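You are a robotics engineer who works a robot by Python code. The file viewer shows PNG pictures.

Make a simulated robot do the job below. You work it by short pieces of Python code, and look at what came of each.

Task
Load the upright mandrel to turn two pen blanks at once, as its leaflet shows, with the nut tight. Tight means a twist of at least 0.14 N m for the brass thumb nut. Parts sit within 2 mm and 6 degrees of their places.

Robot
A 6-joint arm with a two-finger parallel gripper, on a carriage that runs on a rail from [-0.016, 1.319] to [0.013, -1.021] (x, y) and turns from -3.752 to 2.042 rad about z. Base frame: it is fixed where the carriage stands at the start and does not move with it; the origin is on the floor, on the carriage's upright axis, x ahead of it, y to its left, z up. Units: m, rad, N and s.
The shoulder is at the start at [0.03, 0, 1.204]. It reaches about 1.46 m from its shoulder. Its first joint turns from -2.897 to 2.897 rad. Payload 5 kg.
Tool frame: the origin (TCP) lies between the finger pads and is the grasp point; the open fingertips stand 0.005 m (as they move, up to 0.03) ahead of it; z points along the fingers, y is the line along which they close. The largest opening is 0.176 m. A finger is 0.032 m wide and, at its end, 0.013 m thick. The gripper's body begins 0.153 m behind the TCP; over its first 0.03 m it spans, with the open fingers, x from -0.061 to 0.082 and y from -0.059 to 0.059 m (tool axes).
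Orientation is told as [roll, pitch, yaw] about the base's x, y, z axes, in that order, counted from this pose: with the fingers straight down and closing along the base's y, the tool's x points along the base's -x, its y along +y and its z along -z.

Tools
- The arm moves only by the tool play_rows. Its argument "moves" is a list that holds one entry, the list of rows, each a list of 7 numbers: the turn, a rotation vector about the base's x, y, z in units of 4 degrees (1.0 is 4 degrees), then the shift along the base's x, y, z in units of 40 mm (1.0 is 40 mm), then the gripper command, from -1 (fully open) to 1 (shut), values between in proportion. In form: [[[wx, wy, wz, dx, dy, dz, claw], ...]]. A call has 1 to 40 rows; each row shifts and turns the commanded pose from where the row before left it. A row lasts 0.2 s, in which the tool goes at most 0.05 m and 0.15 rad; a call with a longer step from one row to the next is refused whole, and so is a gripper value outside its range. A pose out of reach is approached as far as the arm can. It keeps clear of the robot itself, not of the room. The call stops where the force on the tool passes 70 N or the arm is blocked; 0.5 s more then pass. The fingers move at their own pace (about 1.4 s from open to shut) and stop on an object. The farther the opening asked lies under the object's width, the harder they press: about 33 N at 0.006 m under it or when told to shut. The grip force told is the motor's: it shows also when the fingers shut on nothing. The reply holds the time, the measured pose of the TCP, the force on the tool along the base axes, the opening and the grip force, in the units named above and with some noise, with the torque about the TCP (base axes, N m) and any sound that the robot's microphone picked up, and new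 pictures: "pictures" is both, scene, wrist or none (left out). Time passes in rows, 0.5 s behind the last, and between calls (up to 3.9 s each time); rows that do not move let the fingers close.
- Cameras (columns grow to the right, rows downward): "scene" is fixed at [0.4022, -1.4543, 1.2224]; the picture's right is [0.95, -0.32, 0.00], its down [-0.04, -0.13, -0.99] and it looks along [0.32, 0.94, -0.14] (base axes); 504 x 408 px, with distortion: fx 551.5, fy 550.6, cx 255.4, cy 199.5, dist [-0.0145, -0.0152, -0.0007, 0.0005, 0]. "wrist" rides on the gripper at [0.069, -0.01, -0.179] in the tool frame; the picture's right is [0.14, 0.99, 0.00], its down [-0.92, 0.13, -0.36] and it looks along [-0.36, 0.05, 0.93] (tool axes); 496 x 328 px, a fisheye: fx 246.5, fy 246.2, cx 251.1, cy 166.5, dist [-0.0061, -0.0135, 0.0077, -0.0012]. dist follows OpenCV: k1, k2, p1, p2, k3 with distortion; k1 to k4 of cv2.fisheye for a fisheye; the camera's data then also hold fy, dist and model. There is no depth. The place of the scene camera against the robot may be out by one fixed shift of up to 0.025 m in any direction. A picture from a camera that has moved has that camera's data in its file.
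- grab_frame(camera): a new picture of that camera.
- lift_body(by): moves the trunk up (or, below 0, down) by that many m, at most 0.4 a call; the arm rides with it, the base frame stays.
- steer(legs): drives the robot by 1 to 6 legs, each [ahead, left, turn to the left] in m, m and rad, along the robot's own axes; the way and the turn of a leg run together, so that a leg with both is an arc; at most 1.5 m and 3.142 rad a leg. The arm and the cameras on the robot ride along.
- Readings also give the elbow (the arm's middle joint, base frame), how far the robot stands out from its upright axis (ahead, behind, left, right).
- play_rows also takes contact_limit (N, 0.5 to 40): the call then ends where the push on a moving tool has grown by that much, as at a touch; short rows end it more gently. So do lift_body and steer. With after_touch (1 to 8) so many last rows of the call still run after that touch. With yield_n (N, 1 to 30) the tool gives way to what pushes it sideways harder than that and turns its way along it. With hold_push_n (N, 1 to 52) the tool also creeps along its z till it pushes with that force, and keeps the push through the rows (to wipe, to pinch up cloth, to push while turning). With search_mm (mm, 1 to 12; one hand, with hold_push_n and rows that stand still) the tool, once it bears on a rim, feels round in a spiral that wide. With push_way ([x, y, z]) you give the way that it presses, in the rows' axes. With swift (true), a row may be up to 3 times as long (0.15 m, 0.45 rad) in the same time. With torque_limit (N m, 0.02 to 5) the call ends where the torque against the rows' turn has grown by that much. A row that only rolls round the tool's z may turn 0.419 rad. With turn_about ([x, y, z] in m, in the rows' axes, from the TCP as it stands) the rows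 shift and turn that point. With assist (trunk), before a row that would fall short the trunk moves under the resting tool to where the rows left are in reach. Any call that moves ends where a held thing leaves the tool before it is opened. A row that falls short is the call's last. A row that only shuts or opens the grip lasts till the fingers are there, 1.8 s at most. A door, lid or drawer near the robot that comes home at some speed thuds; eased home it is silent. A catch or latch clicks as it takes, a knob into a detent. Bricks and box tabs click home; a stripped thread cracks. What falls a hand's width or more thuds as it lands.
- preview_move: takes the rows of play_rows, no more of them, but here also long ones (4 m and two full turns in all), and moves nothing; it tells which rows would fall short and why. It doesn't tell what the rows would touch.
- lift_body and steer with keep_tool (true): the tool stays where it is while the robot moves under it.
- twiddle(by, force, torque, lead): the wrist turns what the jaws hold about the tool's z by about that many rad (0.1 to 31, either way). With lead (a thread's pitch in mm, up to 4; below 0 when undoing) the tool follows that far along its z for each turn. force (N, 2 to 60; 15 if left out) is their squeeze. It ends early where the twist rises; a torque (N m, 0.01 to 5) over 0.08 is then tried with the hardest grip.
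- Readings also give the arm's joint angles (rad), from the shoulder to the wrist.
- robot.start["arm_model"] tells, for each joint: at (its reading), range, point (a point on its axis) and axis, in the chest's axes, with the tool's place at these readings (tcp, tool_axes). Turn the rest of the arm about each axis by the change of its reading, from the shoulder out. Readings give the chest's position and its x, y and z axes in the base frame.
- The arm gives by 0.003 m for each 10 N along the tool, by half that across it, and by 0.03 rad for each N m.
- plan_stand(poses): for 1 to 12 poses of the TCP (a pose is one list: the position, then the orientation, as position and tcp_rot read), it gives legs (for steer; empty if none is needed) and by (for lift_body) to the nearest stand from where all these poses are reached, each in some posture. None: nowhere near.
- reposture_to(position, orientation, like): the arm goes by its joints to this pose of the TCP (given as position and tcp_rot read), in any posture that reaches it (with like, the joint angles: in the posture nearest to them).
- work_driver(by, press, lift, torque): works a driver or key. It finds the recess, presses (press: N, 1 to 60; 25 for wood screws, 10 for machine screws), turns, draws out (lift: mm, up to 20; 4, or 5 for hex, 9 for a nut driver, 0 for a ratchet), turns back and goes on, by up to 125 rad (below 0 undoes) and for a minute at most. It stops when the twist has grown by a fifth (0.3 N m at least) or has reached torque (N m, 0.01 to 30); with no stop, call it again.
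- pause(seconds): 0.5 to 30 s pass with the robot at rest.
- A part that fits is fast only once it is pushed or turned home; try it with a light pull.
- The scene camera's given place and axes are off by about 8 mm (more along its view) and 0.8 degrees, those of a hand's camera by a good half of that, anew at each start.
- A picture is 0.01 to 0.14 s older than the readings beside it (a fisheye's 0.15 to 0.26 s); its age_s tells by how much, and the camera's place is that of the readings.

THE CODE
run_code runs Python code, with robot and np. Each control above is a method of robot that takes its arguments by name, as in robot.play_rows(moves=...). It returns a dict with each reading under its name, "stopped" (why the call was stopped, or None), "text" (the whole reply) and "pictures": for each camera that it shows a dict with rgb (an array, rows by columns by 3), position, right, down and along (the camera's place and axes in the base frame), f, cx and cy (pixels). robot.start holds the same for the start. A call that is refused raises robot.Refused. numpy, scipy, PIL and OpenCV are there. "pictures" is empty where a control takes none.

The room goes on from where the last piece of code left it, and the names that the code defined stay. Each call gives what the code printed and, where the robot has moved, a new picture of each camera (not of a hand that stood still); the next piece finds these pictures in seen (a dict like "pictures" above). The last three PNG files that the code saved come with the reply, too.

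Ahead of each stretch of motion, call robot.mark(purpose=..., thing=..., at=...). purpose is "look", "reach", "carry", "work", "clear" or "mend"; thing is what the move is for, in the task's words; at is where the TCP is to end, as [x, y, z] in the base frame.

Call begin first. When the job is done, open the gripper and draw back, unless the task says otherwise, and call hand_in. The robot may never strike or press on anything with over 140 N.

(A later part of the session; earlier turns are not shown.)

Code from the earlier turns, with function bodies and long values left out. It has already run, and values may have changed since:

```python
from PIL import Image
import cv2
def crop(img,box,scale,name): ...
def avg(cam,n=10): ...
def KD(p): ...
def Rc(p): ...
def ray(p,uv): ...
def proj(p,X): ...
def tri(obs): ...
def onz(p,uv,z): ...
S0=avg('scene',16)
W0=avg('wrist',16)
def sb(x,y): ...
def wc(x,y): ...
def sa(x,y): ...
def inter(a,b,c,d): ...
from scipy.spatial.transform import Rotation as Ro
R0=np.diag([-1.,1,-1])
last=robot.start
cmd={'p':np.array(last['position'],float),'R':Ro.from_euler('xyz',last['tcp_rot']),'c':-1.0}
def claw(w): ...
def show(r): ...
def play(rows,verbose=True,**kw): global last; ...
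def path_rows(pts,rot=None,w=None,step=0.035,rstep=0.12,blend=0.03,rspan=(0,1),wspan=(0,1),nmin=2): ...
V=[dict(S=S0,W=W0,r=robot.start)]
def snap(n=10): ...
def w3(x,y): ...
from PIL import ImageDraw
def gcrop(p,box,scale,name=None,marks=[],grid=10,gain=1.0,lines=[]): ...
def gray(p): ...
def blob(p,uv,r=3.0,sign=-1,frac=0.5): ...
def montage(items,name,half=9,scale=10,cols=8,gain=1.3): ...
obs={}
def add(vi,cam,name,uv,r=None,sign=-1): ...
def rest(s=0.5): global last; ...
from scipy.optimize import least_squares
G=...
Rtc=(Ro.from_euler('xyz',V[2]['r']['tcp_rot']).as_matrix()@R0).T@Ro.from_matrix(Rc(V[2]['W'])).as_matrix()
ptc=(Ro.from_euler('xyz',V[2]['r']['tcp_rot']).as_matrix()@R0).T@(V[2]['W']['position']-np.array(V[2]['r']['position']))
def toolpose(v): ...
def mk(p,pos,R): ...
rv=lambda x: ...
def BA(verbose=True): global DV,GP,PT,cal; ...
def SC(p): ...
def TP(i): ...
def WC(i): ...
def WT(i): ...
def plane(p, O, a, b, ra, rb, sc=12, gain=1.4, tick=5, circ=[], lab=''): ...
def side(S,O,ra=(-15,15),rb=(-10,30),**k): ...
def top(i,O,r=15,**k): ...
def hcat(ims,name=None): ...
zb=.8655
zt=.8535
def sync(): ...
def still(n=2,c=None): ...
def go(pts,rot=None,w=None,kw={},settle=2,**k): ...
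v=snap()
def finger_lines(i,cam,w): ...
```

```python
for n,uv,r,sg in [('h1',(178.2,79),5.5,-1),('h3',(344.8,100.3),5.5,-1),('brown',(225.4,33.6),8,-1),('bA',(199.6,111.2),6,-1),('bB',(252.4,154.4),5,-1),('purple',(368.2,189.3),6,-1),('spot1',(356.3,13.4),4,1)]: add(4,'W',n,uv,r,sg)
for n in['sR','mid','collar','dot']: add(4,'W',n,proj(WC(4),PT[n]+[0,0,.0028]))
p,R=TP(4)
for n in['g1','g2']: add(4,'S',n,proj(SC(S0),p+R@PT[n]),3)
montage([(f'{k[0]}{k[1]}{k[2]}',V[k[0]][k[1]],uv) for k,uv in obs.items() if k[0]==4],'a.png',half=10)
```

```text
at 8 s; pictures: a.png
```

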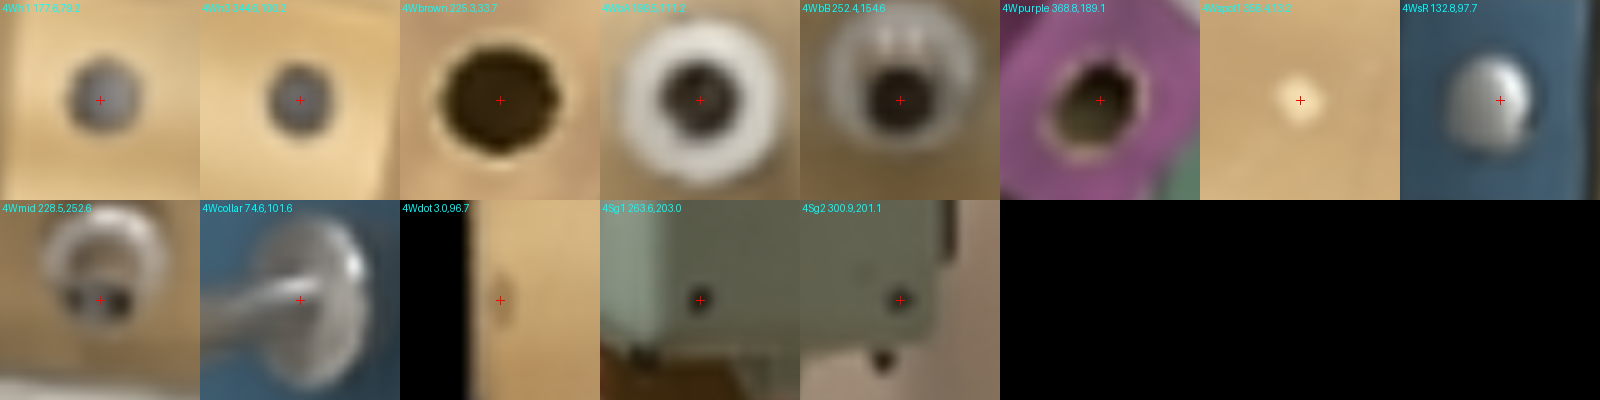

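```python
obs[(4,'W','h1')]=(178.2,78.9);obs[(4,'W','purple')]=(368.2,189.6);obs[(4,'W','sR')]=(131.9,98.0);obs[(4,'W','mid')]=(228.3,252.8);obs[(4,'W','collar')]=(75.4,101.7);obs[(4,'W','dot')]=(3.1,96.8)
BA()
p,R=TP(4);print('bB in tool',R.T@(PT['bB']-p),'tip over board',p[2]-GP[7]-PT['h1'][2])
```

```text
2 W mid [-0.08  0.55]
0 W h1 [-0.05 -0.48]
0 W sR [-0.04  0.45]
0 W sL [ 0.45 -0.04]
2 S g1 [-0.04 -0.85]
2 S g2 [-0.03 -0.74]
0 W corner [0.04 0.5 ]
4 W sR [ 0.51 -0.19]
W pF -1 [0.77 0.09]
W pB -1 [0.51 0.33]
cost 38.82104305264903
cal [-0.0057 -0.0105 -0.0259 -0.0077  0.0034  0.0031 -0.0026  0.0001 -0.0007  0.0006  0.0022  0.0004] 
sd [0.0025 0.0033 0.0051 0.0031 0.0025 0.0026 0.0006 0.0003 0.0041 0.0016 0.0022 0.0016]
grip [ 0.0165  0.0394 -0.0626  0.0167  0.038  -0.0121  0.0155  0.0323] [0.0004 0.0002 0.0041 0.0004 0.0002 0.0041 0.0003 0.0042]
0 [ 0.0002 -0.0001  0.0001 -0.0007 -0.0011 -0.0006]
1 [ 0.0002  0.0004 -0.0004  0.0032 -0.0012  0.0021]
2 [-0.0003  0.      0.0006  0.0007  0.0024  0.0006]
4 [ 0.      0.0001 -0.0013 -0.0005 -0.0003 -0.0007]
bA [ 0.6719 -0.6609  0.8835] [0.0006 0.0005 0.0043]
bB [ 0.7032 -0.6126  0.8843] [0.0006 0.0005 0.0043]
brown [ 0.6095 -0.6449  0.9047] [0.0006 0.0004 0.0043]
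collar [ 0.669  -0.7823  0.894 ] [0.0006 0.0008 0.0043]
corner [ 0.5144 -0.4904  0.8555] [0.0008 0.0007 0.0043]
dot [ 0.6678 -0.976   0.8556] [0.0009 0.0015 0.0043]
g1 [ 0.0313 -0.0616 -0.1647] [0.0008 0.0024 0.0041]
g2 [-0.0308 -0.0616 -0.1648] [0.0009 0.0024 0.0041]
h1 [ 0.6475 -0.6863  0.8677] [0.0006 0.0005 0.0043]
h2 [ 0.768  -0.6848  0.8677] [0.0009 0.0009 0.0043]
h3 [ 0.6447 -0.5358  0.8677] [0.0006 0.0006 0.0043]
h4 [ 0.7668 -0.5335  0.8678] [0.001  0.0007 0.0043]
mid [ 0.8199 -0.6226  0.8779] [0.0009 0.0005 0.0044]
nut [ 0.7154 -0.6654  0.8802] [0.0008 0.0009 0.0044]
purple [ 0.7133 -0.5091  0.9062] [0.0007 0.0007 0.0043]
rack [ 0.774  -1.0406  0.8783] [0.0015 0.0022 0.0046]
sL [ 0.6692 -0.8299  0.8626] [0.0008 0.0012 0.0044]
sR [ 0.668  -0.7338  0.8624] [0.0007 0.0008 0.0044]
spot1 [ 0.5557 -0.5325  0.8556] [0.0007 0.0006 0.0043]
spot2 [ 0.5366 -0.5851  0.8555] [0.0008 0.0006 0.0043]
tip [ 0.6687 -0.7823  1.0286] [0.0007 0.0008 0.0042]
bB in tool [0.00101839 0.00015504 0.01848032] tip over board 0.002747425075369625
at 8 s; pictures: none, as the robot has not moved
```

```python
sync()
rows=path_rows([cmd['p']+[-0.0008,0.0001,-0.0013]],w=0.02,nmin=3)+[[0]*6+[claw(w)] for w in(0.015,0.010,0.004,0.004,0.004)]
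play(rows)
v=snap()
gcrop(v['W'],(200,110,310,210),9,'a.png',lines=finger_lines(-1,WC(-1),last['width']),gain=1.4)
gcrop(v['S'],(235,275,305,335),13,'b.png',gain=1.5,grid=5,lines=finger_lines(-1,SC(v['S']),last['width']))
```

```text
{'t': 10.8, 'stopped': None, 'position': [0.7025, -0.6131, 0.9027], 'tcp_rot': [-0.001, -0.001, 0.0], 'ft_force': [-0.3, -0.1, 0.3], 'moment': [0.01, -0.01, 0.0], 'width': 0.014, 'grip_force': 32.6}
  cmd [ 0.7028 -0.6132  0.9036] [ 0.  0. -0.]
view 5
at 11 s; pictures: scene, wrist, a.png, b.png
```

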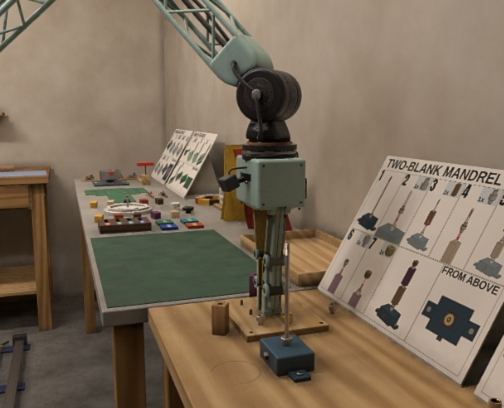

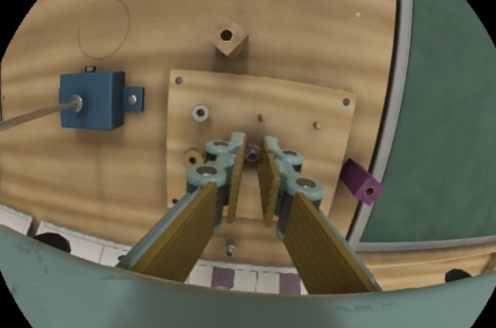

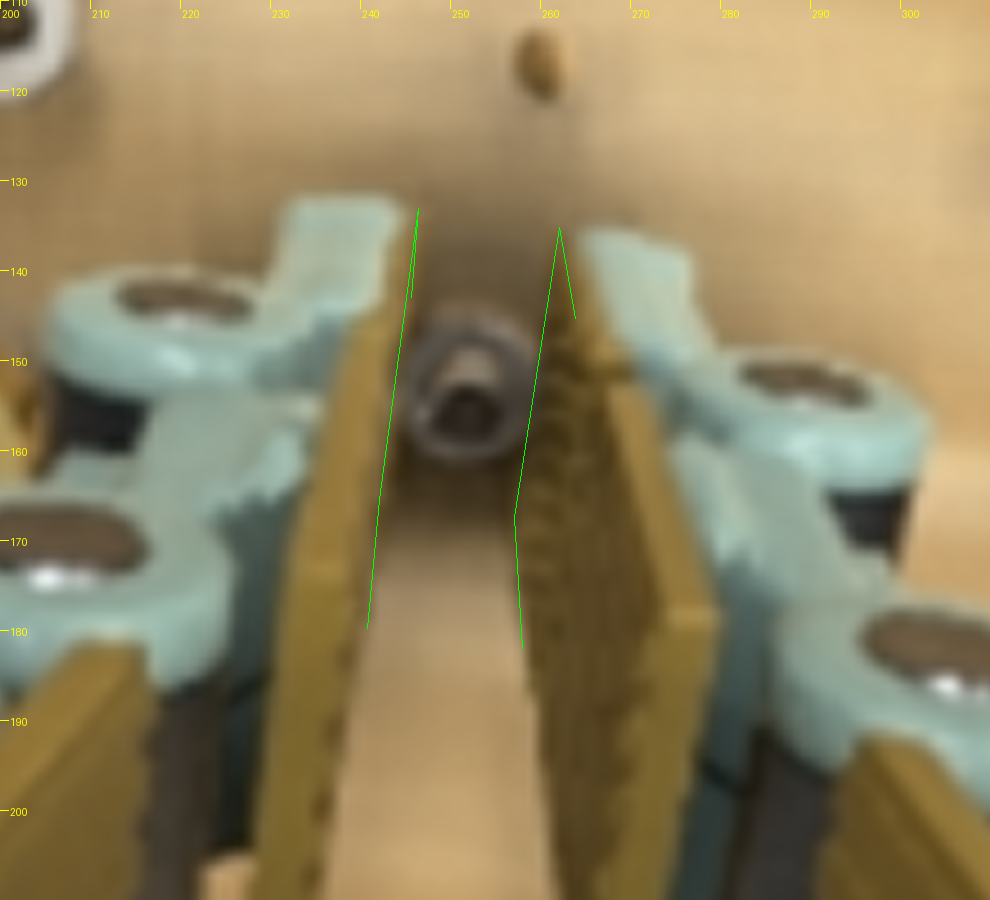

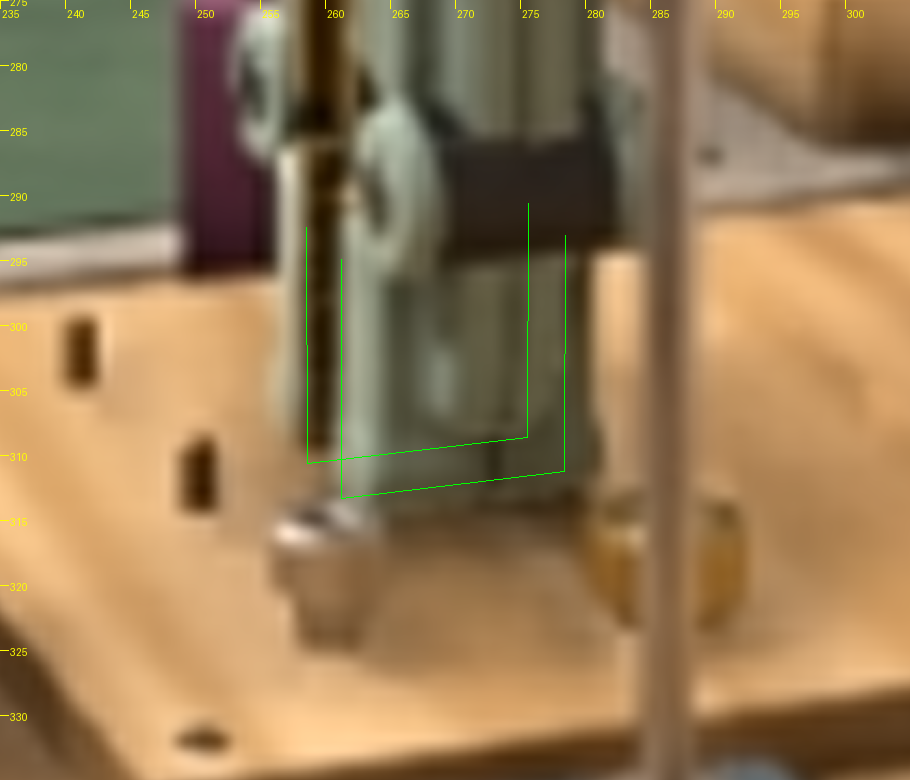

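```python
robot.mark(purpose='carry',thing='first bushing onto the mandrel',at=[0.6687,-0.7823,0.929])
sync();p0=cmd['p'].copy()
go([p0+[0,0,0.07],[0.682,-0.715,1.095],[0.6687,-0.7823,1.092],[0.6687,-0.7823,1.071]],step=0.025,blend=0.04,settle=3)
v=snap()
def look(i=-1,box=(215,120,290,190),X=None):
    v=V[i];X=PT['tip'] if X is None else X
    a=gcrop(v['W'],box,11,gain=1.5,grid=5,marks=[proj(WC(i),PT['tip']),proj(WC(i),PT['collar'])])
    b=side(v['S'],X,ra=(-28,28),rb=(-25,40),gain=1.5)
    hcat([a,b],'a.png');p,R=TP(i);print('tool',p.round(4),Ro.from_matrix(R@R0).as_euler('xyz').round(4))
look()
gcrop(v['W'],(180,40,440,220),5,'b.png',marks=[proj(WC(-1),PT[n]) for n in PT])
```

```text
{'t': 14.9, 'stopped': None, 'position': [0.6691, -0.7836, 1.0711], 'tcp_rot': [0.0, 0.002, -0.002], 'ft_force': [0.5, 0.0, -0.4], 'moment': [0.03, -0.01, -0.01], 'width': 0.014, 'grip_force': 32.5}
  cmd [ 0.6687 -0.7823  1.071 ] [ 0.  0. -0.]
view 6
tool [ 0.6702 -0.7837  1.071 ] [0.0016 0.0025 0.0012]
at 15 s; pictures: scene, wrist, a.png, b.png
```

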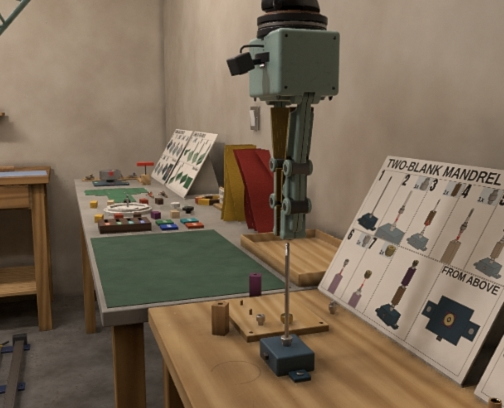

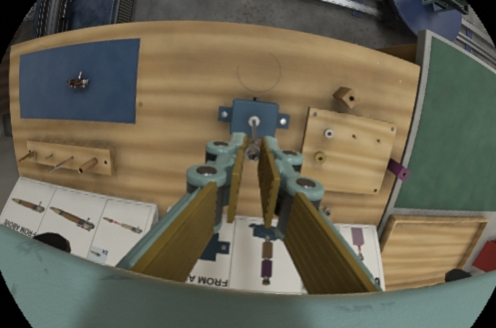

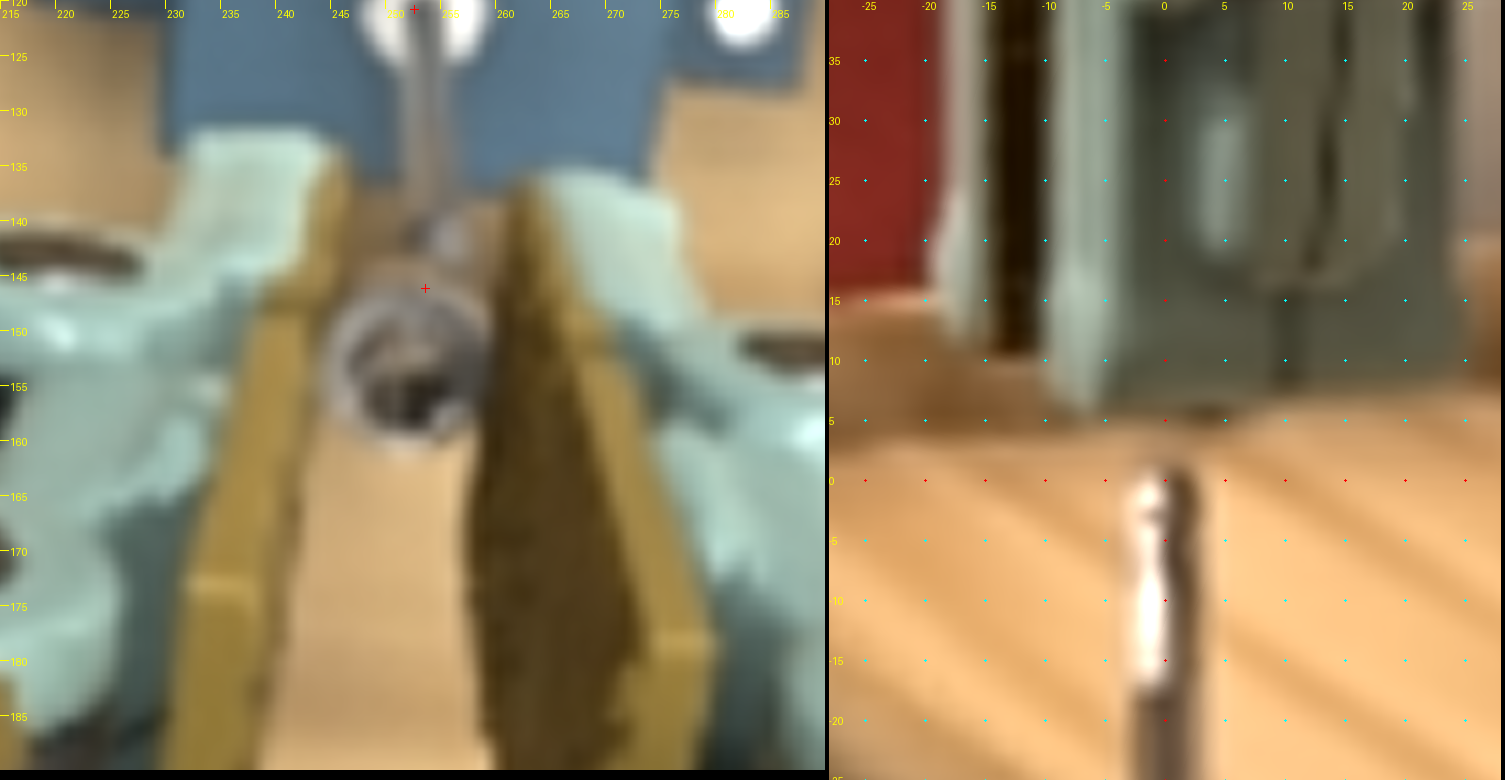

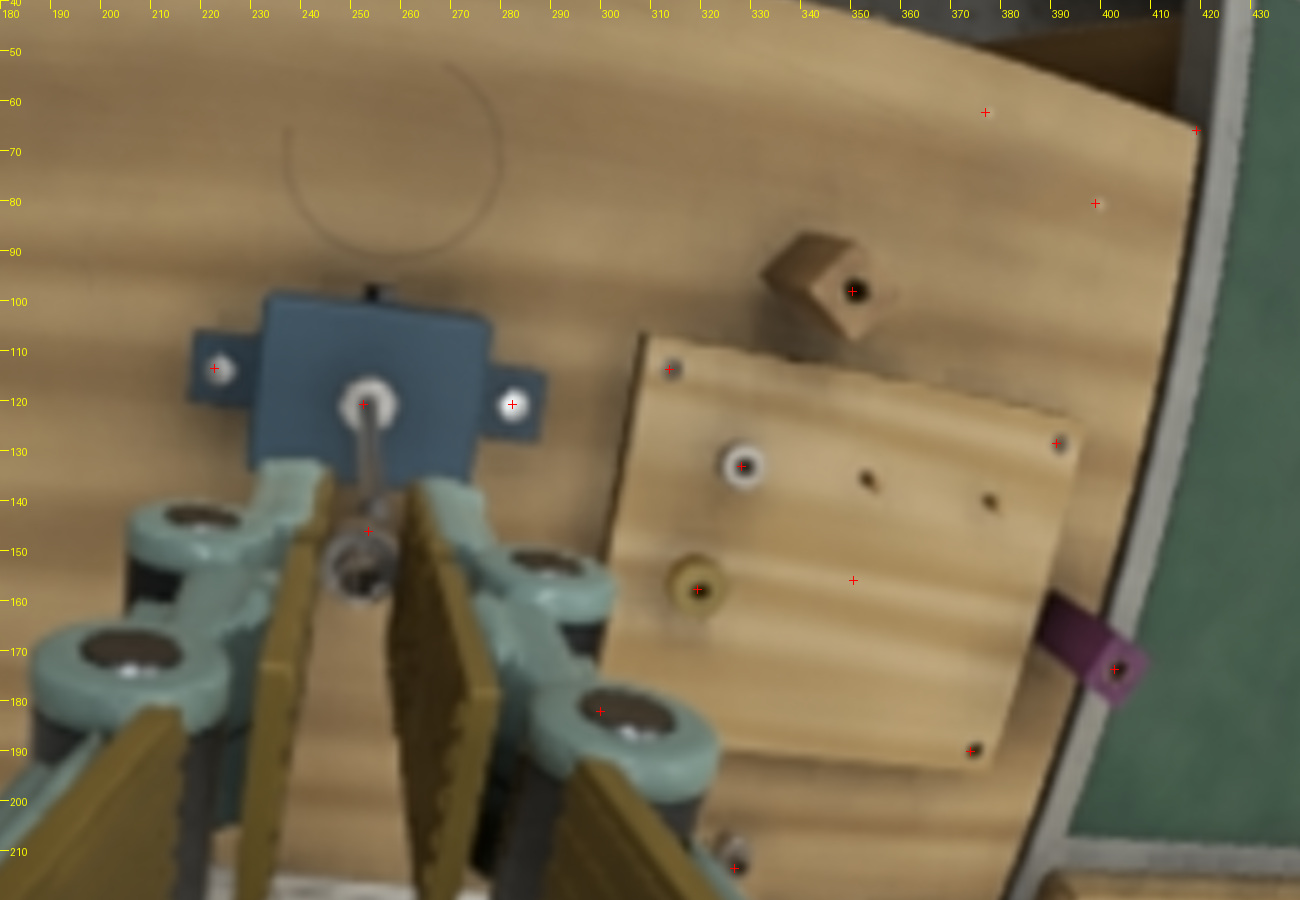

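```python
SZ={'h1':(.0036,-1),'h2':(.0036,-1),'h3':(.0036,-1),'h4':(.0036,-1),'brown':(.0043,-1),'purple':(.004,-1),'bA':(.0032,-1),'spot1':(.002,1),'spot2':(.002,1),'nut':(.0025,-1),'sL':(.0045,1),'sR':(.0045,1)}
def autoadd(i,names,scene=True,name='b.png'):
    i%=len(V);c=WC(i)
    for n in names:
        uv=proj(c,PT[n]);r=SZ[n][0]/np.linalg.norm(PT[n]-c['position'])*246+1.6
        b=blob(c,uv,r,SZ[n][1],frac=.35 if n[0]=='s' or n[0]=='h' else .5)
        if np.linalg.norm(np.array(b)-uv)<2.5: obs[(i,'W',n)]=b
        else: print('skip',n)
    if scene:
        p,R=TP(i)
        for n in['g1','g2']: add(i,'S',n,proj(SC(S0),p+R@PT[n]),3)
    montage([(f'{k[0]}{k[1]}{k[2]}',V[k[0]][k[1]],uv) for k,uv in obs.items() if k[0]==i],name,half=8,cols=9)
autoadd(5,['h1','h3','brown','bA','spot1','sR','nut'],name='a.png')
autoadd(6,['h1','h3','h4','brown','purple','bA','spot1','spot2','sL','sR','nut'])
obs.pop((2,'S','g1'));obs.pop((2,'S','g2'))
hcat([gcrop(V[6]['W'],(238,108,270,166),15,grid=5,gain=1.3),gcrop(V[6]['W'],(95,90,155,170),10,marks=[proj(WC(6),PT[n]) for n in('dot','rack')])],'c.png')
```

```text
at 15 s; pictures: a.png, b.png, c.png
```

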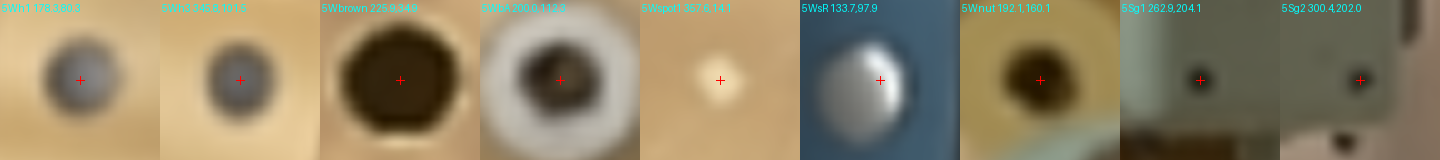

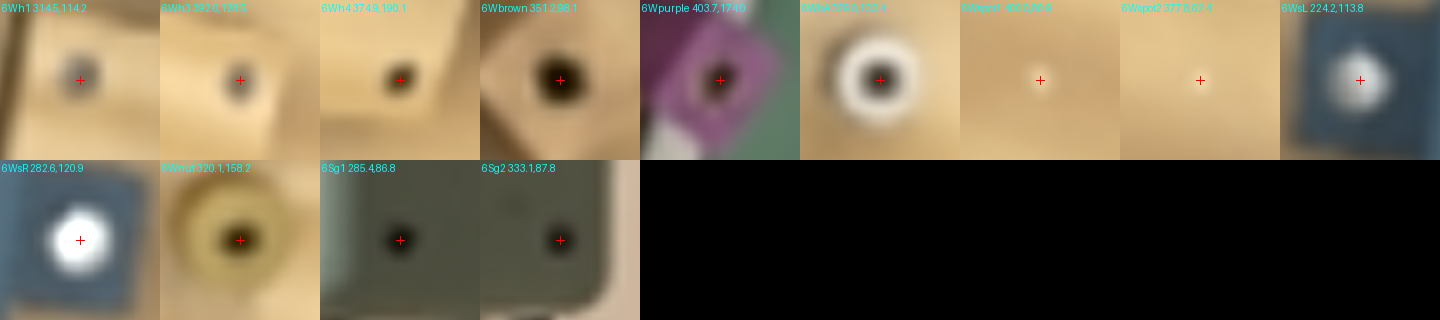

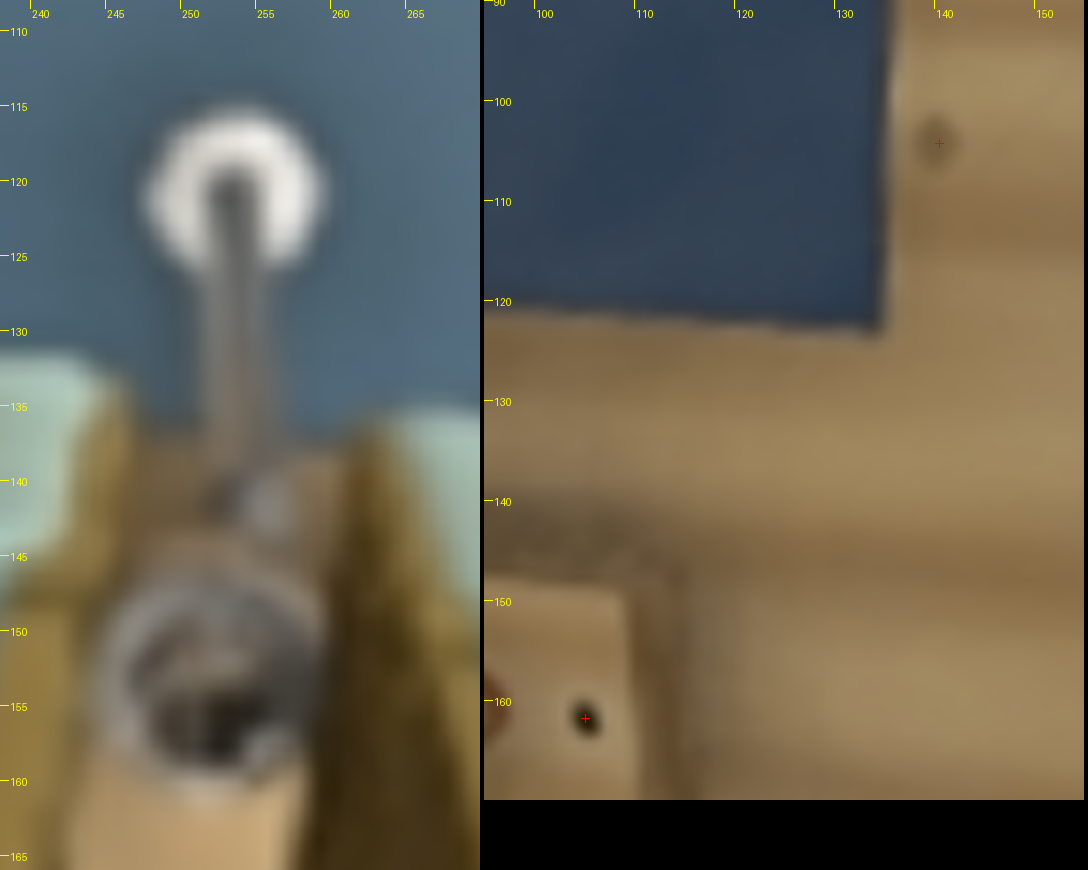

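```python
obs[(5,'W','sR')]=(131.9,99.1);obs[(5,'W','h1')]=(178.5,79.9);obs[(6,'W','h1')]=(314.5,113.8);obs[(6,'W','sL')]=(224.0,113.9)
obs[(6,'W','collar')]=(253.6,121.0);obs[(6,'W','dot')]=(140.4,104.2);obs[(6,'W','rack')]=(105.2,161.8)
BA()
p,R=TP(6)
bore=onz(WT(5),blob(V[5]['W'],(251.8,155.7),4.5),0.018);print('bore top in tool',bore)
print('wide in tool', onz(WT(6),(252.2,153.2),0.026))
print('tip in tool',R.T@(PT['tip']-p),'collar',R.T@(PT['collar']-p))
c=SC(S0)
print(proj(c,p+R@np.array([0,-.007-.012,.029])))
gcrop(V[6]['S'],(265,205,315,260),14,'a.png',gain=1.6,grid=5,lines=finger_lines(6,c,.014),marks=[proj(c,p+R@np.array([0,-.007-.013,.029])),proj(c,PT['tip']),proj(c,p+R@np.array([bore[0],bore[1],.034]))])
```

```text
2 W sR [-0.56  0.07]
1 W sR [-0.48  0.35]
1 W sL [0.  0.4]
0 W h1 [-0.05 -0.5 ]
0 W sR [-0.19  0.42]
0 W sL [0.77 0.08]
0 W nut [-0.05  0.42]
2 W collar [ 0.64 -0.06]
0 W corner [0.08 0.52]
W pF -1 [0.78 0.09]
W pB -1 [0.54 0.3 ]
cost 41.42907610632424
cal [-0.0072 -0.0078 -0.0204 -0.0126  0.0041  0.001  -0.0025  0.0001 -0.0007  0.0007  0.0015  0.0005] 
sd [0.0019 0.0024 0.0046 0.0021 0.0023 0.0021 0.0006 0.0002 0.0041 0.0014 0.0021 0.0015]
grip [ 0.0166  0.0394 -0.0626  0.0167  0.038  -0.0121  0.0155  0.0324] [0.0005 0.0002 0.0041 0.0004 0.0002 0.0041 0.0003 0.0042]
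0 [ 0.0003 -0.0001  0.0002 -0.001  -0.0018 -0.0003]
1 [ 0.0003  0.0006  0.0002  0.0026 -0.0007  0.002 ]
2 [-0.0005  0.      0.0021  0.0004  0.0017  0.0002]
4 [-0.0001  0.0001 -0.0002 -0.0005  0.0002 -0.0008]
5 [-0.      0.0002 -0.0001  0.0003 -0.0003  0.0003]
6 [ 0.0002 -0.0003 -0.0006 -0.0001 -0.     -0.0003]
bA [ 0.6717 -0.6609  0.8851] [0.0005 0.0004 0.0041]
bB [ 0.703  -0.6126  0.8857] [0.0006 0.0004 0.0041]
brown [ 0.6094 -0.6449  0.9062] [0.0005 0.0003 0.0041]
collar [ 0.6688 -0.7815  0.8961] [0.0006 0.0005 0.0041]
corner [ 0.5145 -0.4905  0.8568] [0.0007 0.0006 0.0041]
dot [ 0.6676 -0.9757  0.8572] [0.0008 0.001  0.0041]
g1 [ 0.0317 -0.0608 -0.1654] [0.0008 0.0021 0.0041]
g2 [-0.0305 -0.0608 -0.1654] [0.0009 0.0021 0.0041]
h1 [ 0.6472 -0.6862  0.8694] [0.0005 0.0004 0.0041]
h2 [ 0.7677 -0.6848  0.8694] [0.0008 0.0008 0.0041]
h3 [ 0.6446 -0.536   0.8693] [0.0006 0.0005 0.0041]
h4 [ 0.766  -0.5337  0.8694] [0.0008 0.0006 0.0041]
mid [ 0.8198 -0.6227  0.8791] [0.0008 0.0005 0.0042]
nut [ 0.7153 -0.6653  0.8819] [0.0006 0.0004 0.0041]
purple [ 0.7133 -0.509   0.9072] [0.0006 0.0006 0.0041]
rack [ 0.7729 -1.0389  0.8811] [0.0012 0.0015 0.0043]
sL [ 0.6691 -0.8285  0.8643] [0.0007 0.0006 0.0041]
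sR [ 0.6679 -0.734   0.864 ] [0.0006 0.0005 0.0042]
spot1 [ 0.5559 -0.5326  0.857 ] [0.0006 0.0005 0.0041]
spot2 [ 0.5366 -0.5851  0.8569] [0.0007 0.0005 0.0042]
tip [ 0.6682 -0.7815  1.0307] [0.0006 0.0006 0.0041]
bore top in tool [-0.00029649  0.00016783  0.018     ]
wide in tool [-0.00029787  0.00020431  0.026     ]
tip in tool [0.00210617 0.00242733 0.03974379] collar [0.00120697 0.00223899 0.17438034]
[294.37942936 238.45458066]
at 15 s; pictures: a.png
```

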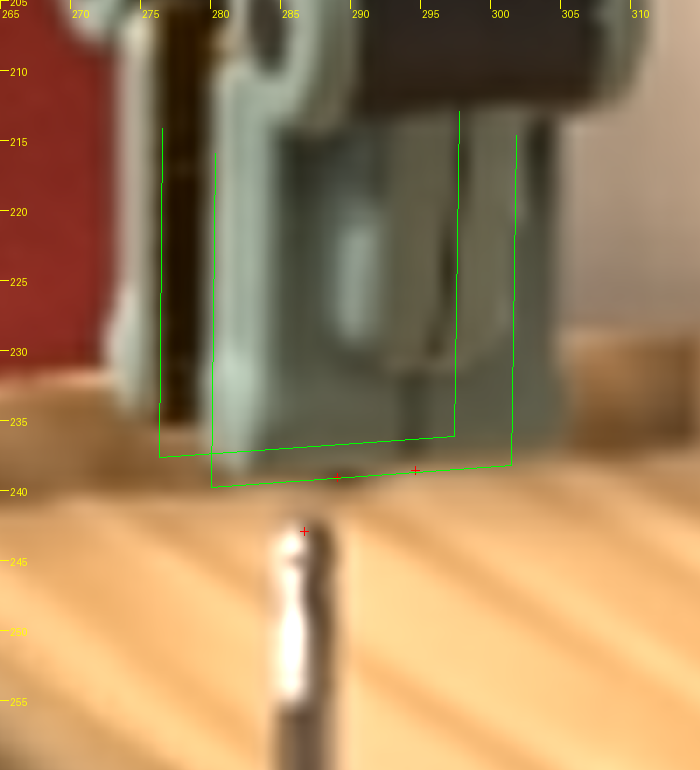

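```python
p5,R5=TP(5);hold=R5.T@(PT['bB']-p5);print(hold)
def locate(i,names,extra={},verbose=True):
    # tool pose of view i from known points (wrist) and the hand's two screws (scene)
    i%=len(V);DV.pop(i,None);c=WC(i);o={}
    for n in names:
        uv=proj(c,PT[n]);r=SZ[n][0]/np.linalg.norm(PT[n]-c['position'])*246+1.6
        b=np.array(blob(c,uv,r,SZ[n][1],frac=.35 if n[0] in'sh' else .5))
        if np.linalg.norm(b-uv)<2.5:o[n]=b
    o.update(extra)
    p,R=TP(i);sc=SC(S0);og={n:np.array(blob(V[i]['S'],proj(sc,p+R@PT[n]),3)) for n in('g1','g2')}
    def f(x):
        DV[i]=x;c=WC(i);p,R=TP(i)
        return np.r_[x[:3]/.0006,x[3:]/.0015,np.ravel([(proj(c,PT[n])-o[n])/.25 for n in o]),np.ravel([(proj(sc,p+R@PT[n])-og[n])/.15 for n in og])]
    s=least_squares(f,np.zeros(6),loss='cauchy',x_scale=.001);e=f(s.x);p,R=TP(i)
    if verbose: print('dv',s.x.round(4),list(o),'res',e[6:].round(1));print('tool',p.round(4),Ro.from_matrix(R@R0).as_euler('xyz').round(4))
    return p,R
sync();go([cmd['p']+[-0.0019,0.0022,-0.0035]],nmin=3,settle=3)
snap();p,R=locate(-1,['h1','h3','h4','brown','purple','bA','spot1','spot2','sL','sR','nut'])
print('bore-tip',p+R@np.array([0.0001,0.0001,.0328])-PT['tip'])
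look()
```

```text
[0.00022904 0.00087773 0.01684369]
{'t': 16.2, 'stopped': None, 'position': [0.6664, -0.7815, 1.0677], 'tcp_rot': [0.0, 0.002, -0.002], 'ft_force': [0.3, -0.3, 0.0], 'moment': [0.0, -0.03, 0.06], 'width': 0.014, 'grip_force': 32.5}
  cmd [ 0.6672 -0.7814  1.0676] [ 0.  0. -0.]
view 7
dv [ 0.0004  0.0013 -0.0004  0.0016 -0.0008 -0.0018] ['h1', 'h3', 'h4', 'brown', 'purple', 'bA', 'spot1', 'spot2', 'sL', 'sR', 'nut'] res [ 1.2 -2.2  0.3  0.4 -0.3  0.4  0.7 -0.1  0.1  0.3 -0.1 -0.7 -0.2 -0.7  0.1  1.  -1.9  0.8  0.2  0.4 -0.7 -0.3  0.3 -0.2 -0.2 -0.1]
tool [ 0.6676 -0.7817  1.0669] [0.0023 0.0029 0.0004]
bore-tip [-0.00076007 -0.0000489   0.00335999]
tool [ 0.6676 -0.7817  1.0669] [0.0023 0.0029 0.0004]
at 16 s; pictures: scene, wrist, a.png
```

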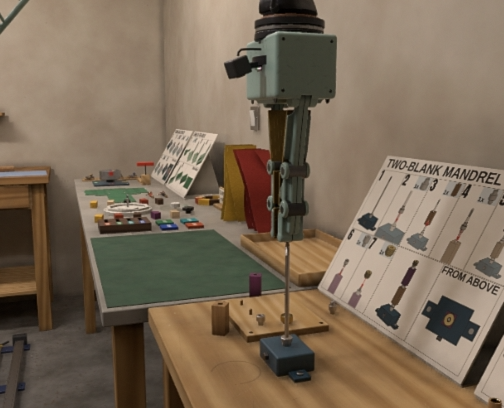

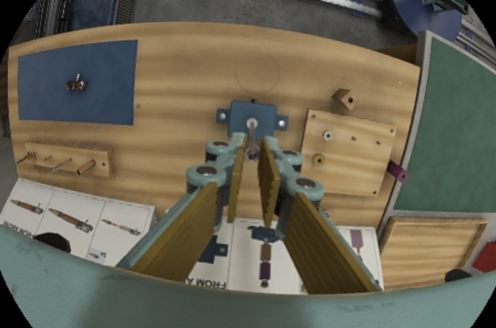

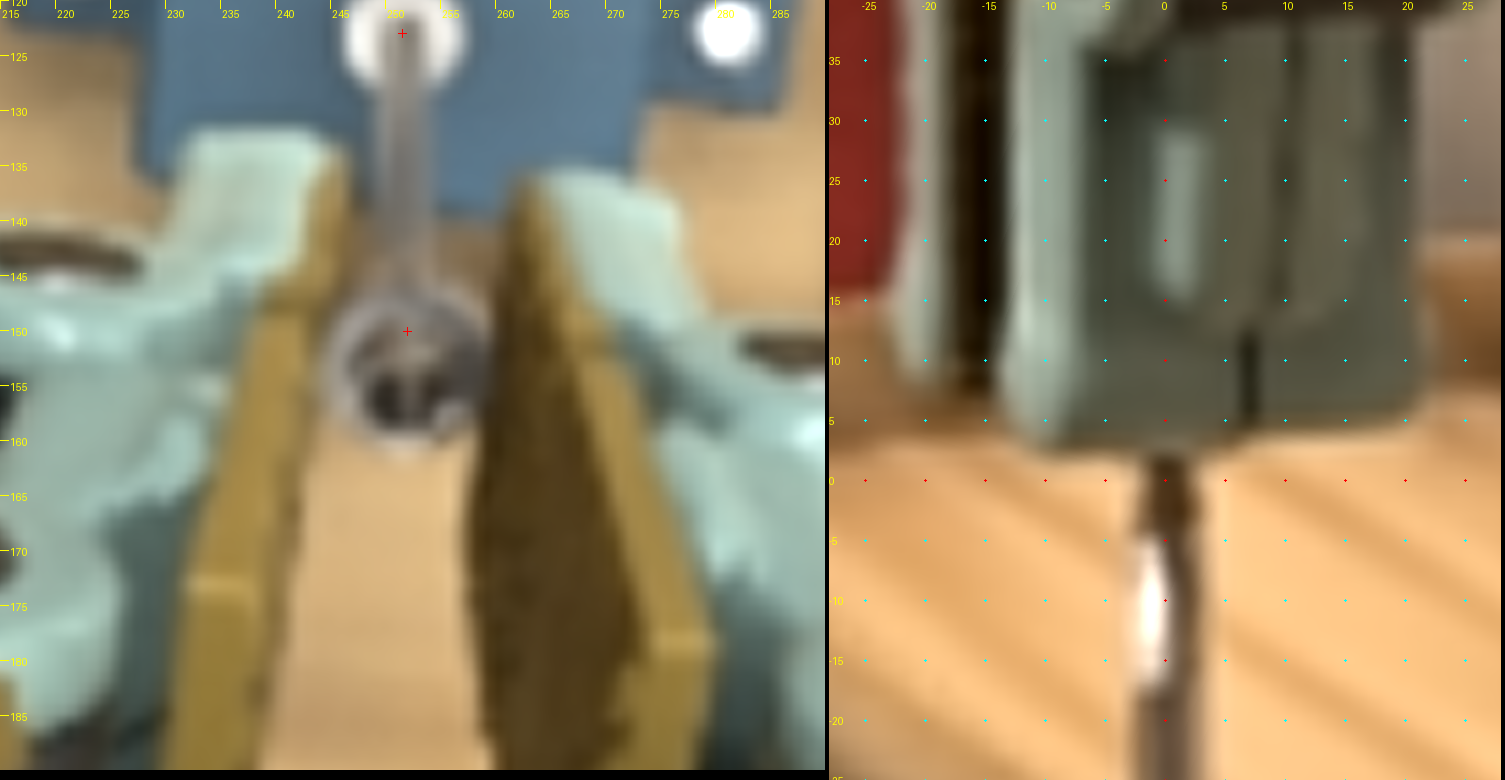

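```python
def R_(d,c=None,w=(0,0,0)): return [*(np.array(w)/np.radians(4)),*(np.array(d)/0.04),cmd['c'] if c is None else c]
sync()
play([R_([0.0006,0.0001,-0.001])]+[R_([0,0,-0.0015])]*5+[R_([0,0,-0.003])]*5+still(2),contact_limit=4)
print(last['text'])
snap();look()
```

```text
{'t': 19.0, 'stopped': None, 'position': [0.6689, -0.7807, 1.0457], 'tcp_rot': [0.002, 0.002, -0.002], 'ft_force': [0.2, 0.1, -0.3], 'moment': [0.0, -0.01, 0.0], 'width': 0.014, 'grip_force': 32.8}
  cmd [ 0.667  -0.7814  1.0442] [ 0.  0. -0.]
t: 19.0
position: [0.6689, -0.7807, 1.0457]
tcp_rot: [0.002, 0.002, -0.002]
ft_force: [0.2, 0.1, -0.3]
mean force: [0.04, -0.37, -0.33]
moment: [0.0, -0.01, 0.0]
width: 0.014
grip_force: 32.8
joint angles: [0.885, 0.974, 0.0, 1.026, -0.002, 1.143, -0.883]
elbow: [0.3868, -0.4341, 1.5308]
joints allow a turn about the tool's z of: [3.84, -2.094]
trunk travel left (down, up): [-0.171, 0.179]
robot x, y, heading: [-0.0011, -0.0013, -0.002]
stands out: [0.736, 0.247, 1.55, 1.253]
chest position: [-0.0005, -0.0003, 1.2032]
chest axes: [[1.0, 0.0, 0.0], [0.0, 1.0, 0.0], [0.0, 0.0, 1.0]]
view 8
tool [ 0.6681 -0.7815  1.0435] [0.0008 0.004  0.0016]
at 19 s; pictures: scene, wrist, a.png
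```

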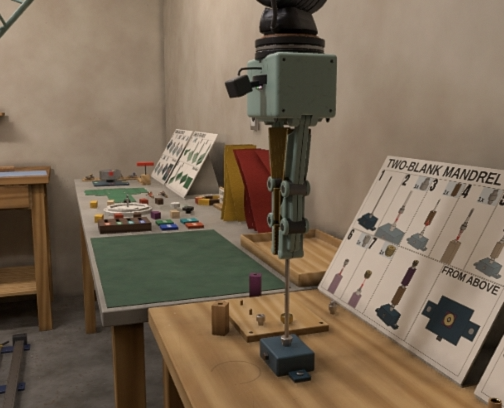

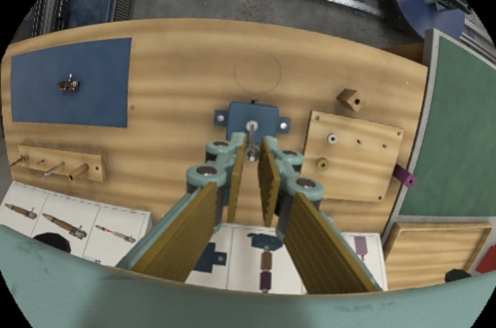

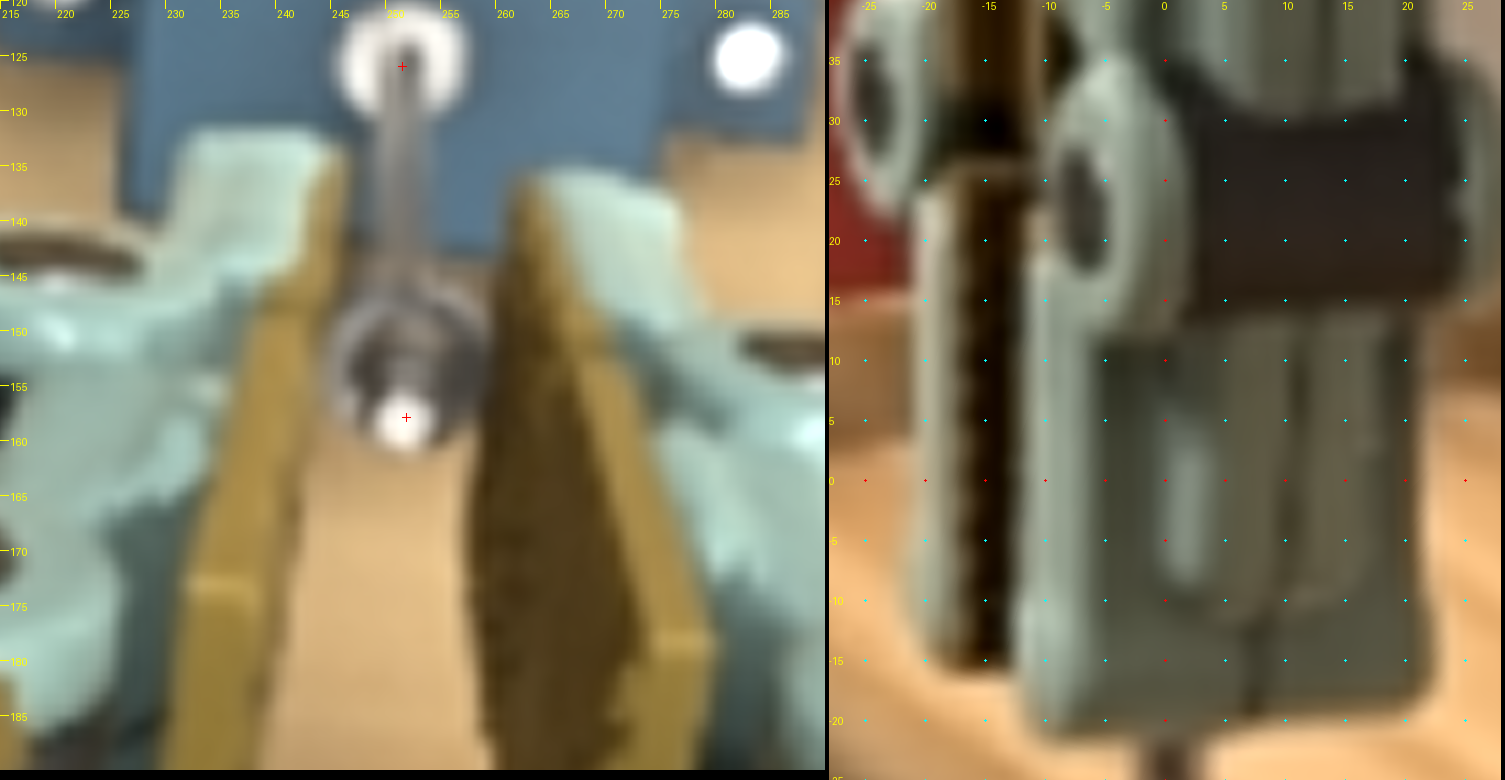

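```python
p,R=locate(-1,['h1','h3','h4','brown','purple','bA','spot1','spot2','sR','nut'])
cmd['p']=p.copy()
play([R_([0,0,-0.005])]*22+[R_([0,0,-0.0015])]*6,contact_limit=5)
print(last['text'])
snap();p,R=locate(-1,['h1','h3','brown','bA','nut']);look(X=PT['collar'])
```

```text
dv [ 0.0004  0.0002 -0.0002  0.0005 -0.0009 -0.0011] ['h1', 'h3', 'h4', 'brown', 'purple', 'bA', 'spot1', 'spot2', 'sR', 'nut'] res [ 0.2 -1.5  0.1  0.   0.   0.6 -0.1 -0.1 -0.6  0.2  0.3 -0.1 -0.1 -0.4  0.3  0.4  0.1  0.6 -0.5 -0.  -0.3 -0.7  0.3  0.4]
tool [ 0.6685 -0.7812  1.0434] [0.0012 0.0031 0.0005]
{'t': 25.0, 'stopped': "stopped in row 28: the force on the tool changed by as much as was asked; the commanded pose now lies on the row's line, as far along as the tool got", 'position': [0.6671, -0.7815, 0.9303], 'tcp_rot': [-0.002, -0.002, 0.0], 'ft_force': [-0.7, -0.8, -0.3], 'moment': [-0.01, 0.0, 0.0], 'width': 0.014, 'grip_force': 32.0}
  cmd [ 0.6685 -0.7812  0.9244] [ 0.  0. -0.]
t: 25.0
position: [0.6671, -0.7815, 0.9303]
tcp_rot: [-0.002, -0.002, 0.0]
ft_force: [-0.7, -0.8, -0.3]
moment: [-0.01, 0.0, 0.0]
width: 0.014
grip_force: 32.0
joint angles: [0.887, 1.059, 0.0, 1.089, 0.002, 0.991, -0.885]
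elbow: [0.3998, -0.4568, 1.4824]
joints allow a turn about the tool's z of: [3.84, -2.094]
trunk travel left (down, up): [-0.171, 0.179]
robot x, y, heading: [-0.0011, -0.0013, -0.002]
stands out: [0.736, 0.247, 1.55, 1.253]
chest position: [-0.0005, -0.0003, 1.2032]
chest axes: [[1.0, 0.0, 0.0], [0.0, 1.0, 0.0], [0.0, 0.0, 1.0]]
stopped in row 28: the force on the tool changed by as much as was asked; the commanded pose now lies on the row's line, as far along as the tool got
view 9
dv [ 0.0015  0.0002 -0.0011  0.      0.0001  0.0005] ['h1', 'h3', 'brown', 'bA', 'nut'] res [ 0.8  0.  -0.3 -0.4 -0.1 -0.  -0.2  0.1  0.2  0.3 -0.9 -0.1  0.5 -0. ]
tool [ 0.6684 -0.7808  0.9298] [-0.     -0.0027 -0.0013]
tool [ 0.6684 -0.7808  0.9298] [-0.     -0.0027 -0.0013]
at 25 s; pictures: scene, wrist, a.png
```

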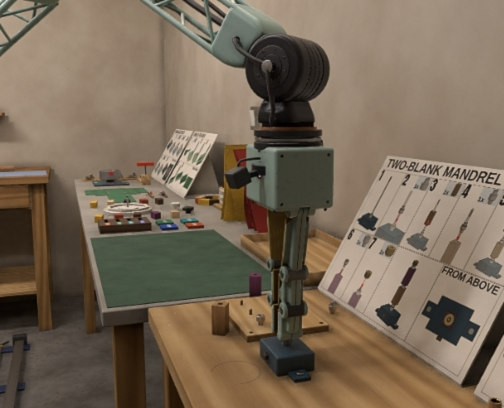

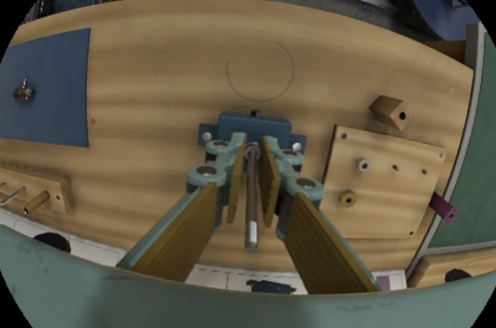

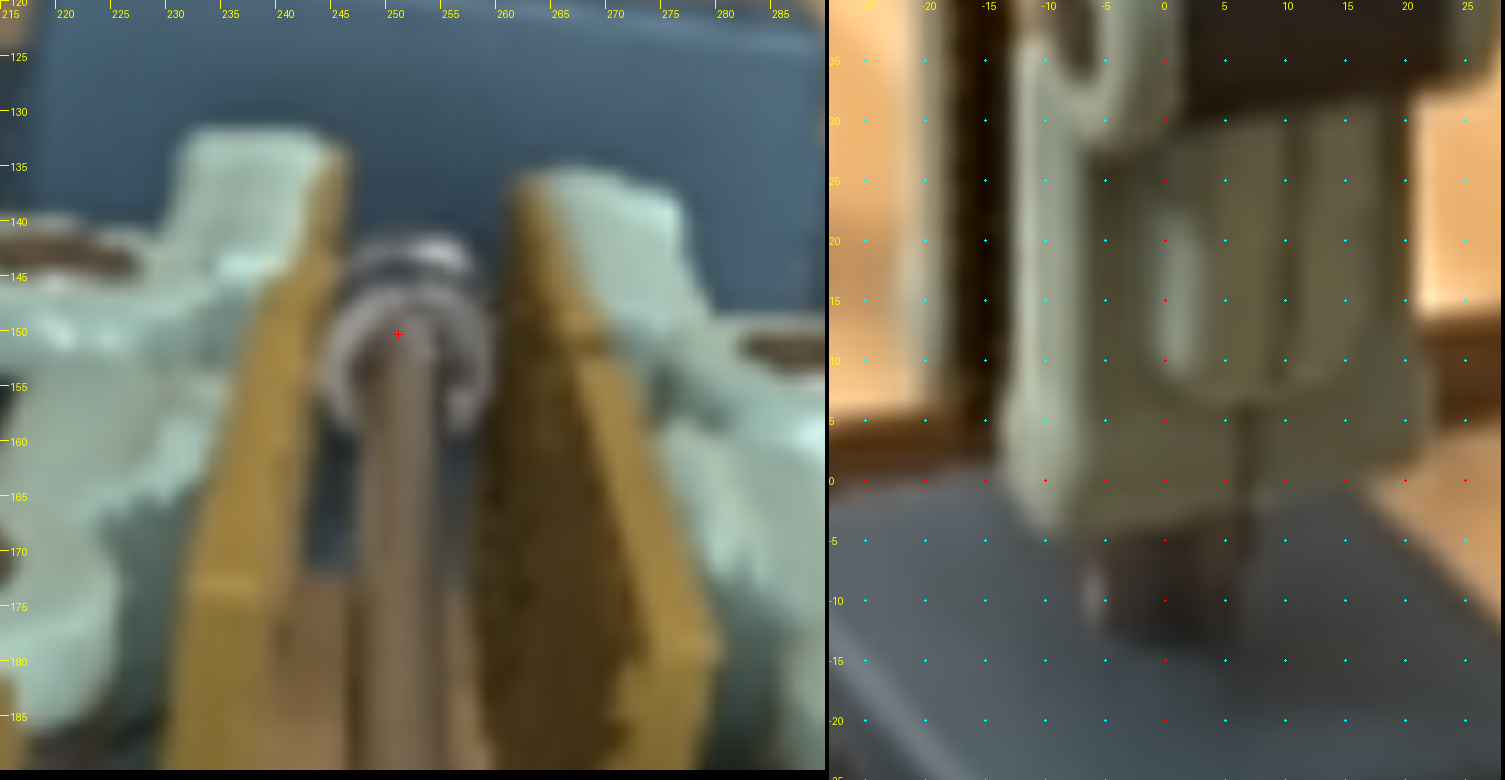

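```python
def rtop(i,O,deg,r=16,**k):
    a=np.radians(deg);return plane(WC(i),O,[np.cos(a),np.sin(a),0],[-np.sin(a),np.cos(a),0],(-r,r),(-r,r),**k)
hcat([rtop(4,PT['brown'],-36),rtop(5,PT['brown'],-36),rtop(4,PT['purple'],-24),rtop(2,PT['purple'],-24)],'a.png')
hcat([rtop(6,PT['collar']-[0,0,.012],1,r=50,sc=7),rtop(4,PT['collar']-[0,0,.012],1,r=50,sc=7)],'b.png')
d=PT['sR']-PT['sL'];print(np.degrees(np.arctan2(-d[0],d[1])));d=PT['h3']-PT['h1'];print(np.degrees(np.arctan2(-d[0],d[1])))
```

```text
0.7475567114226017
0.9945431201427248
at 25 s; pictures: a.png, b.png
```

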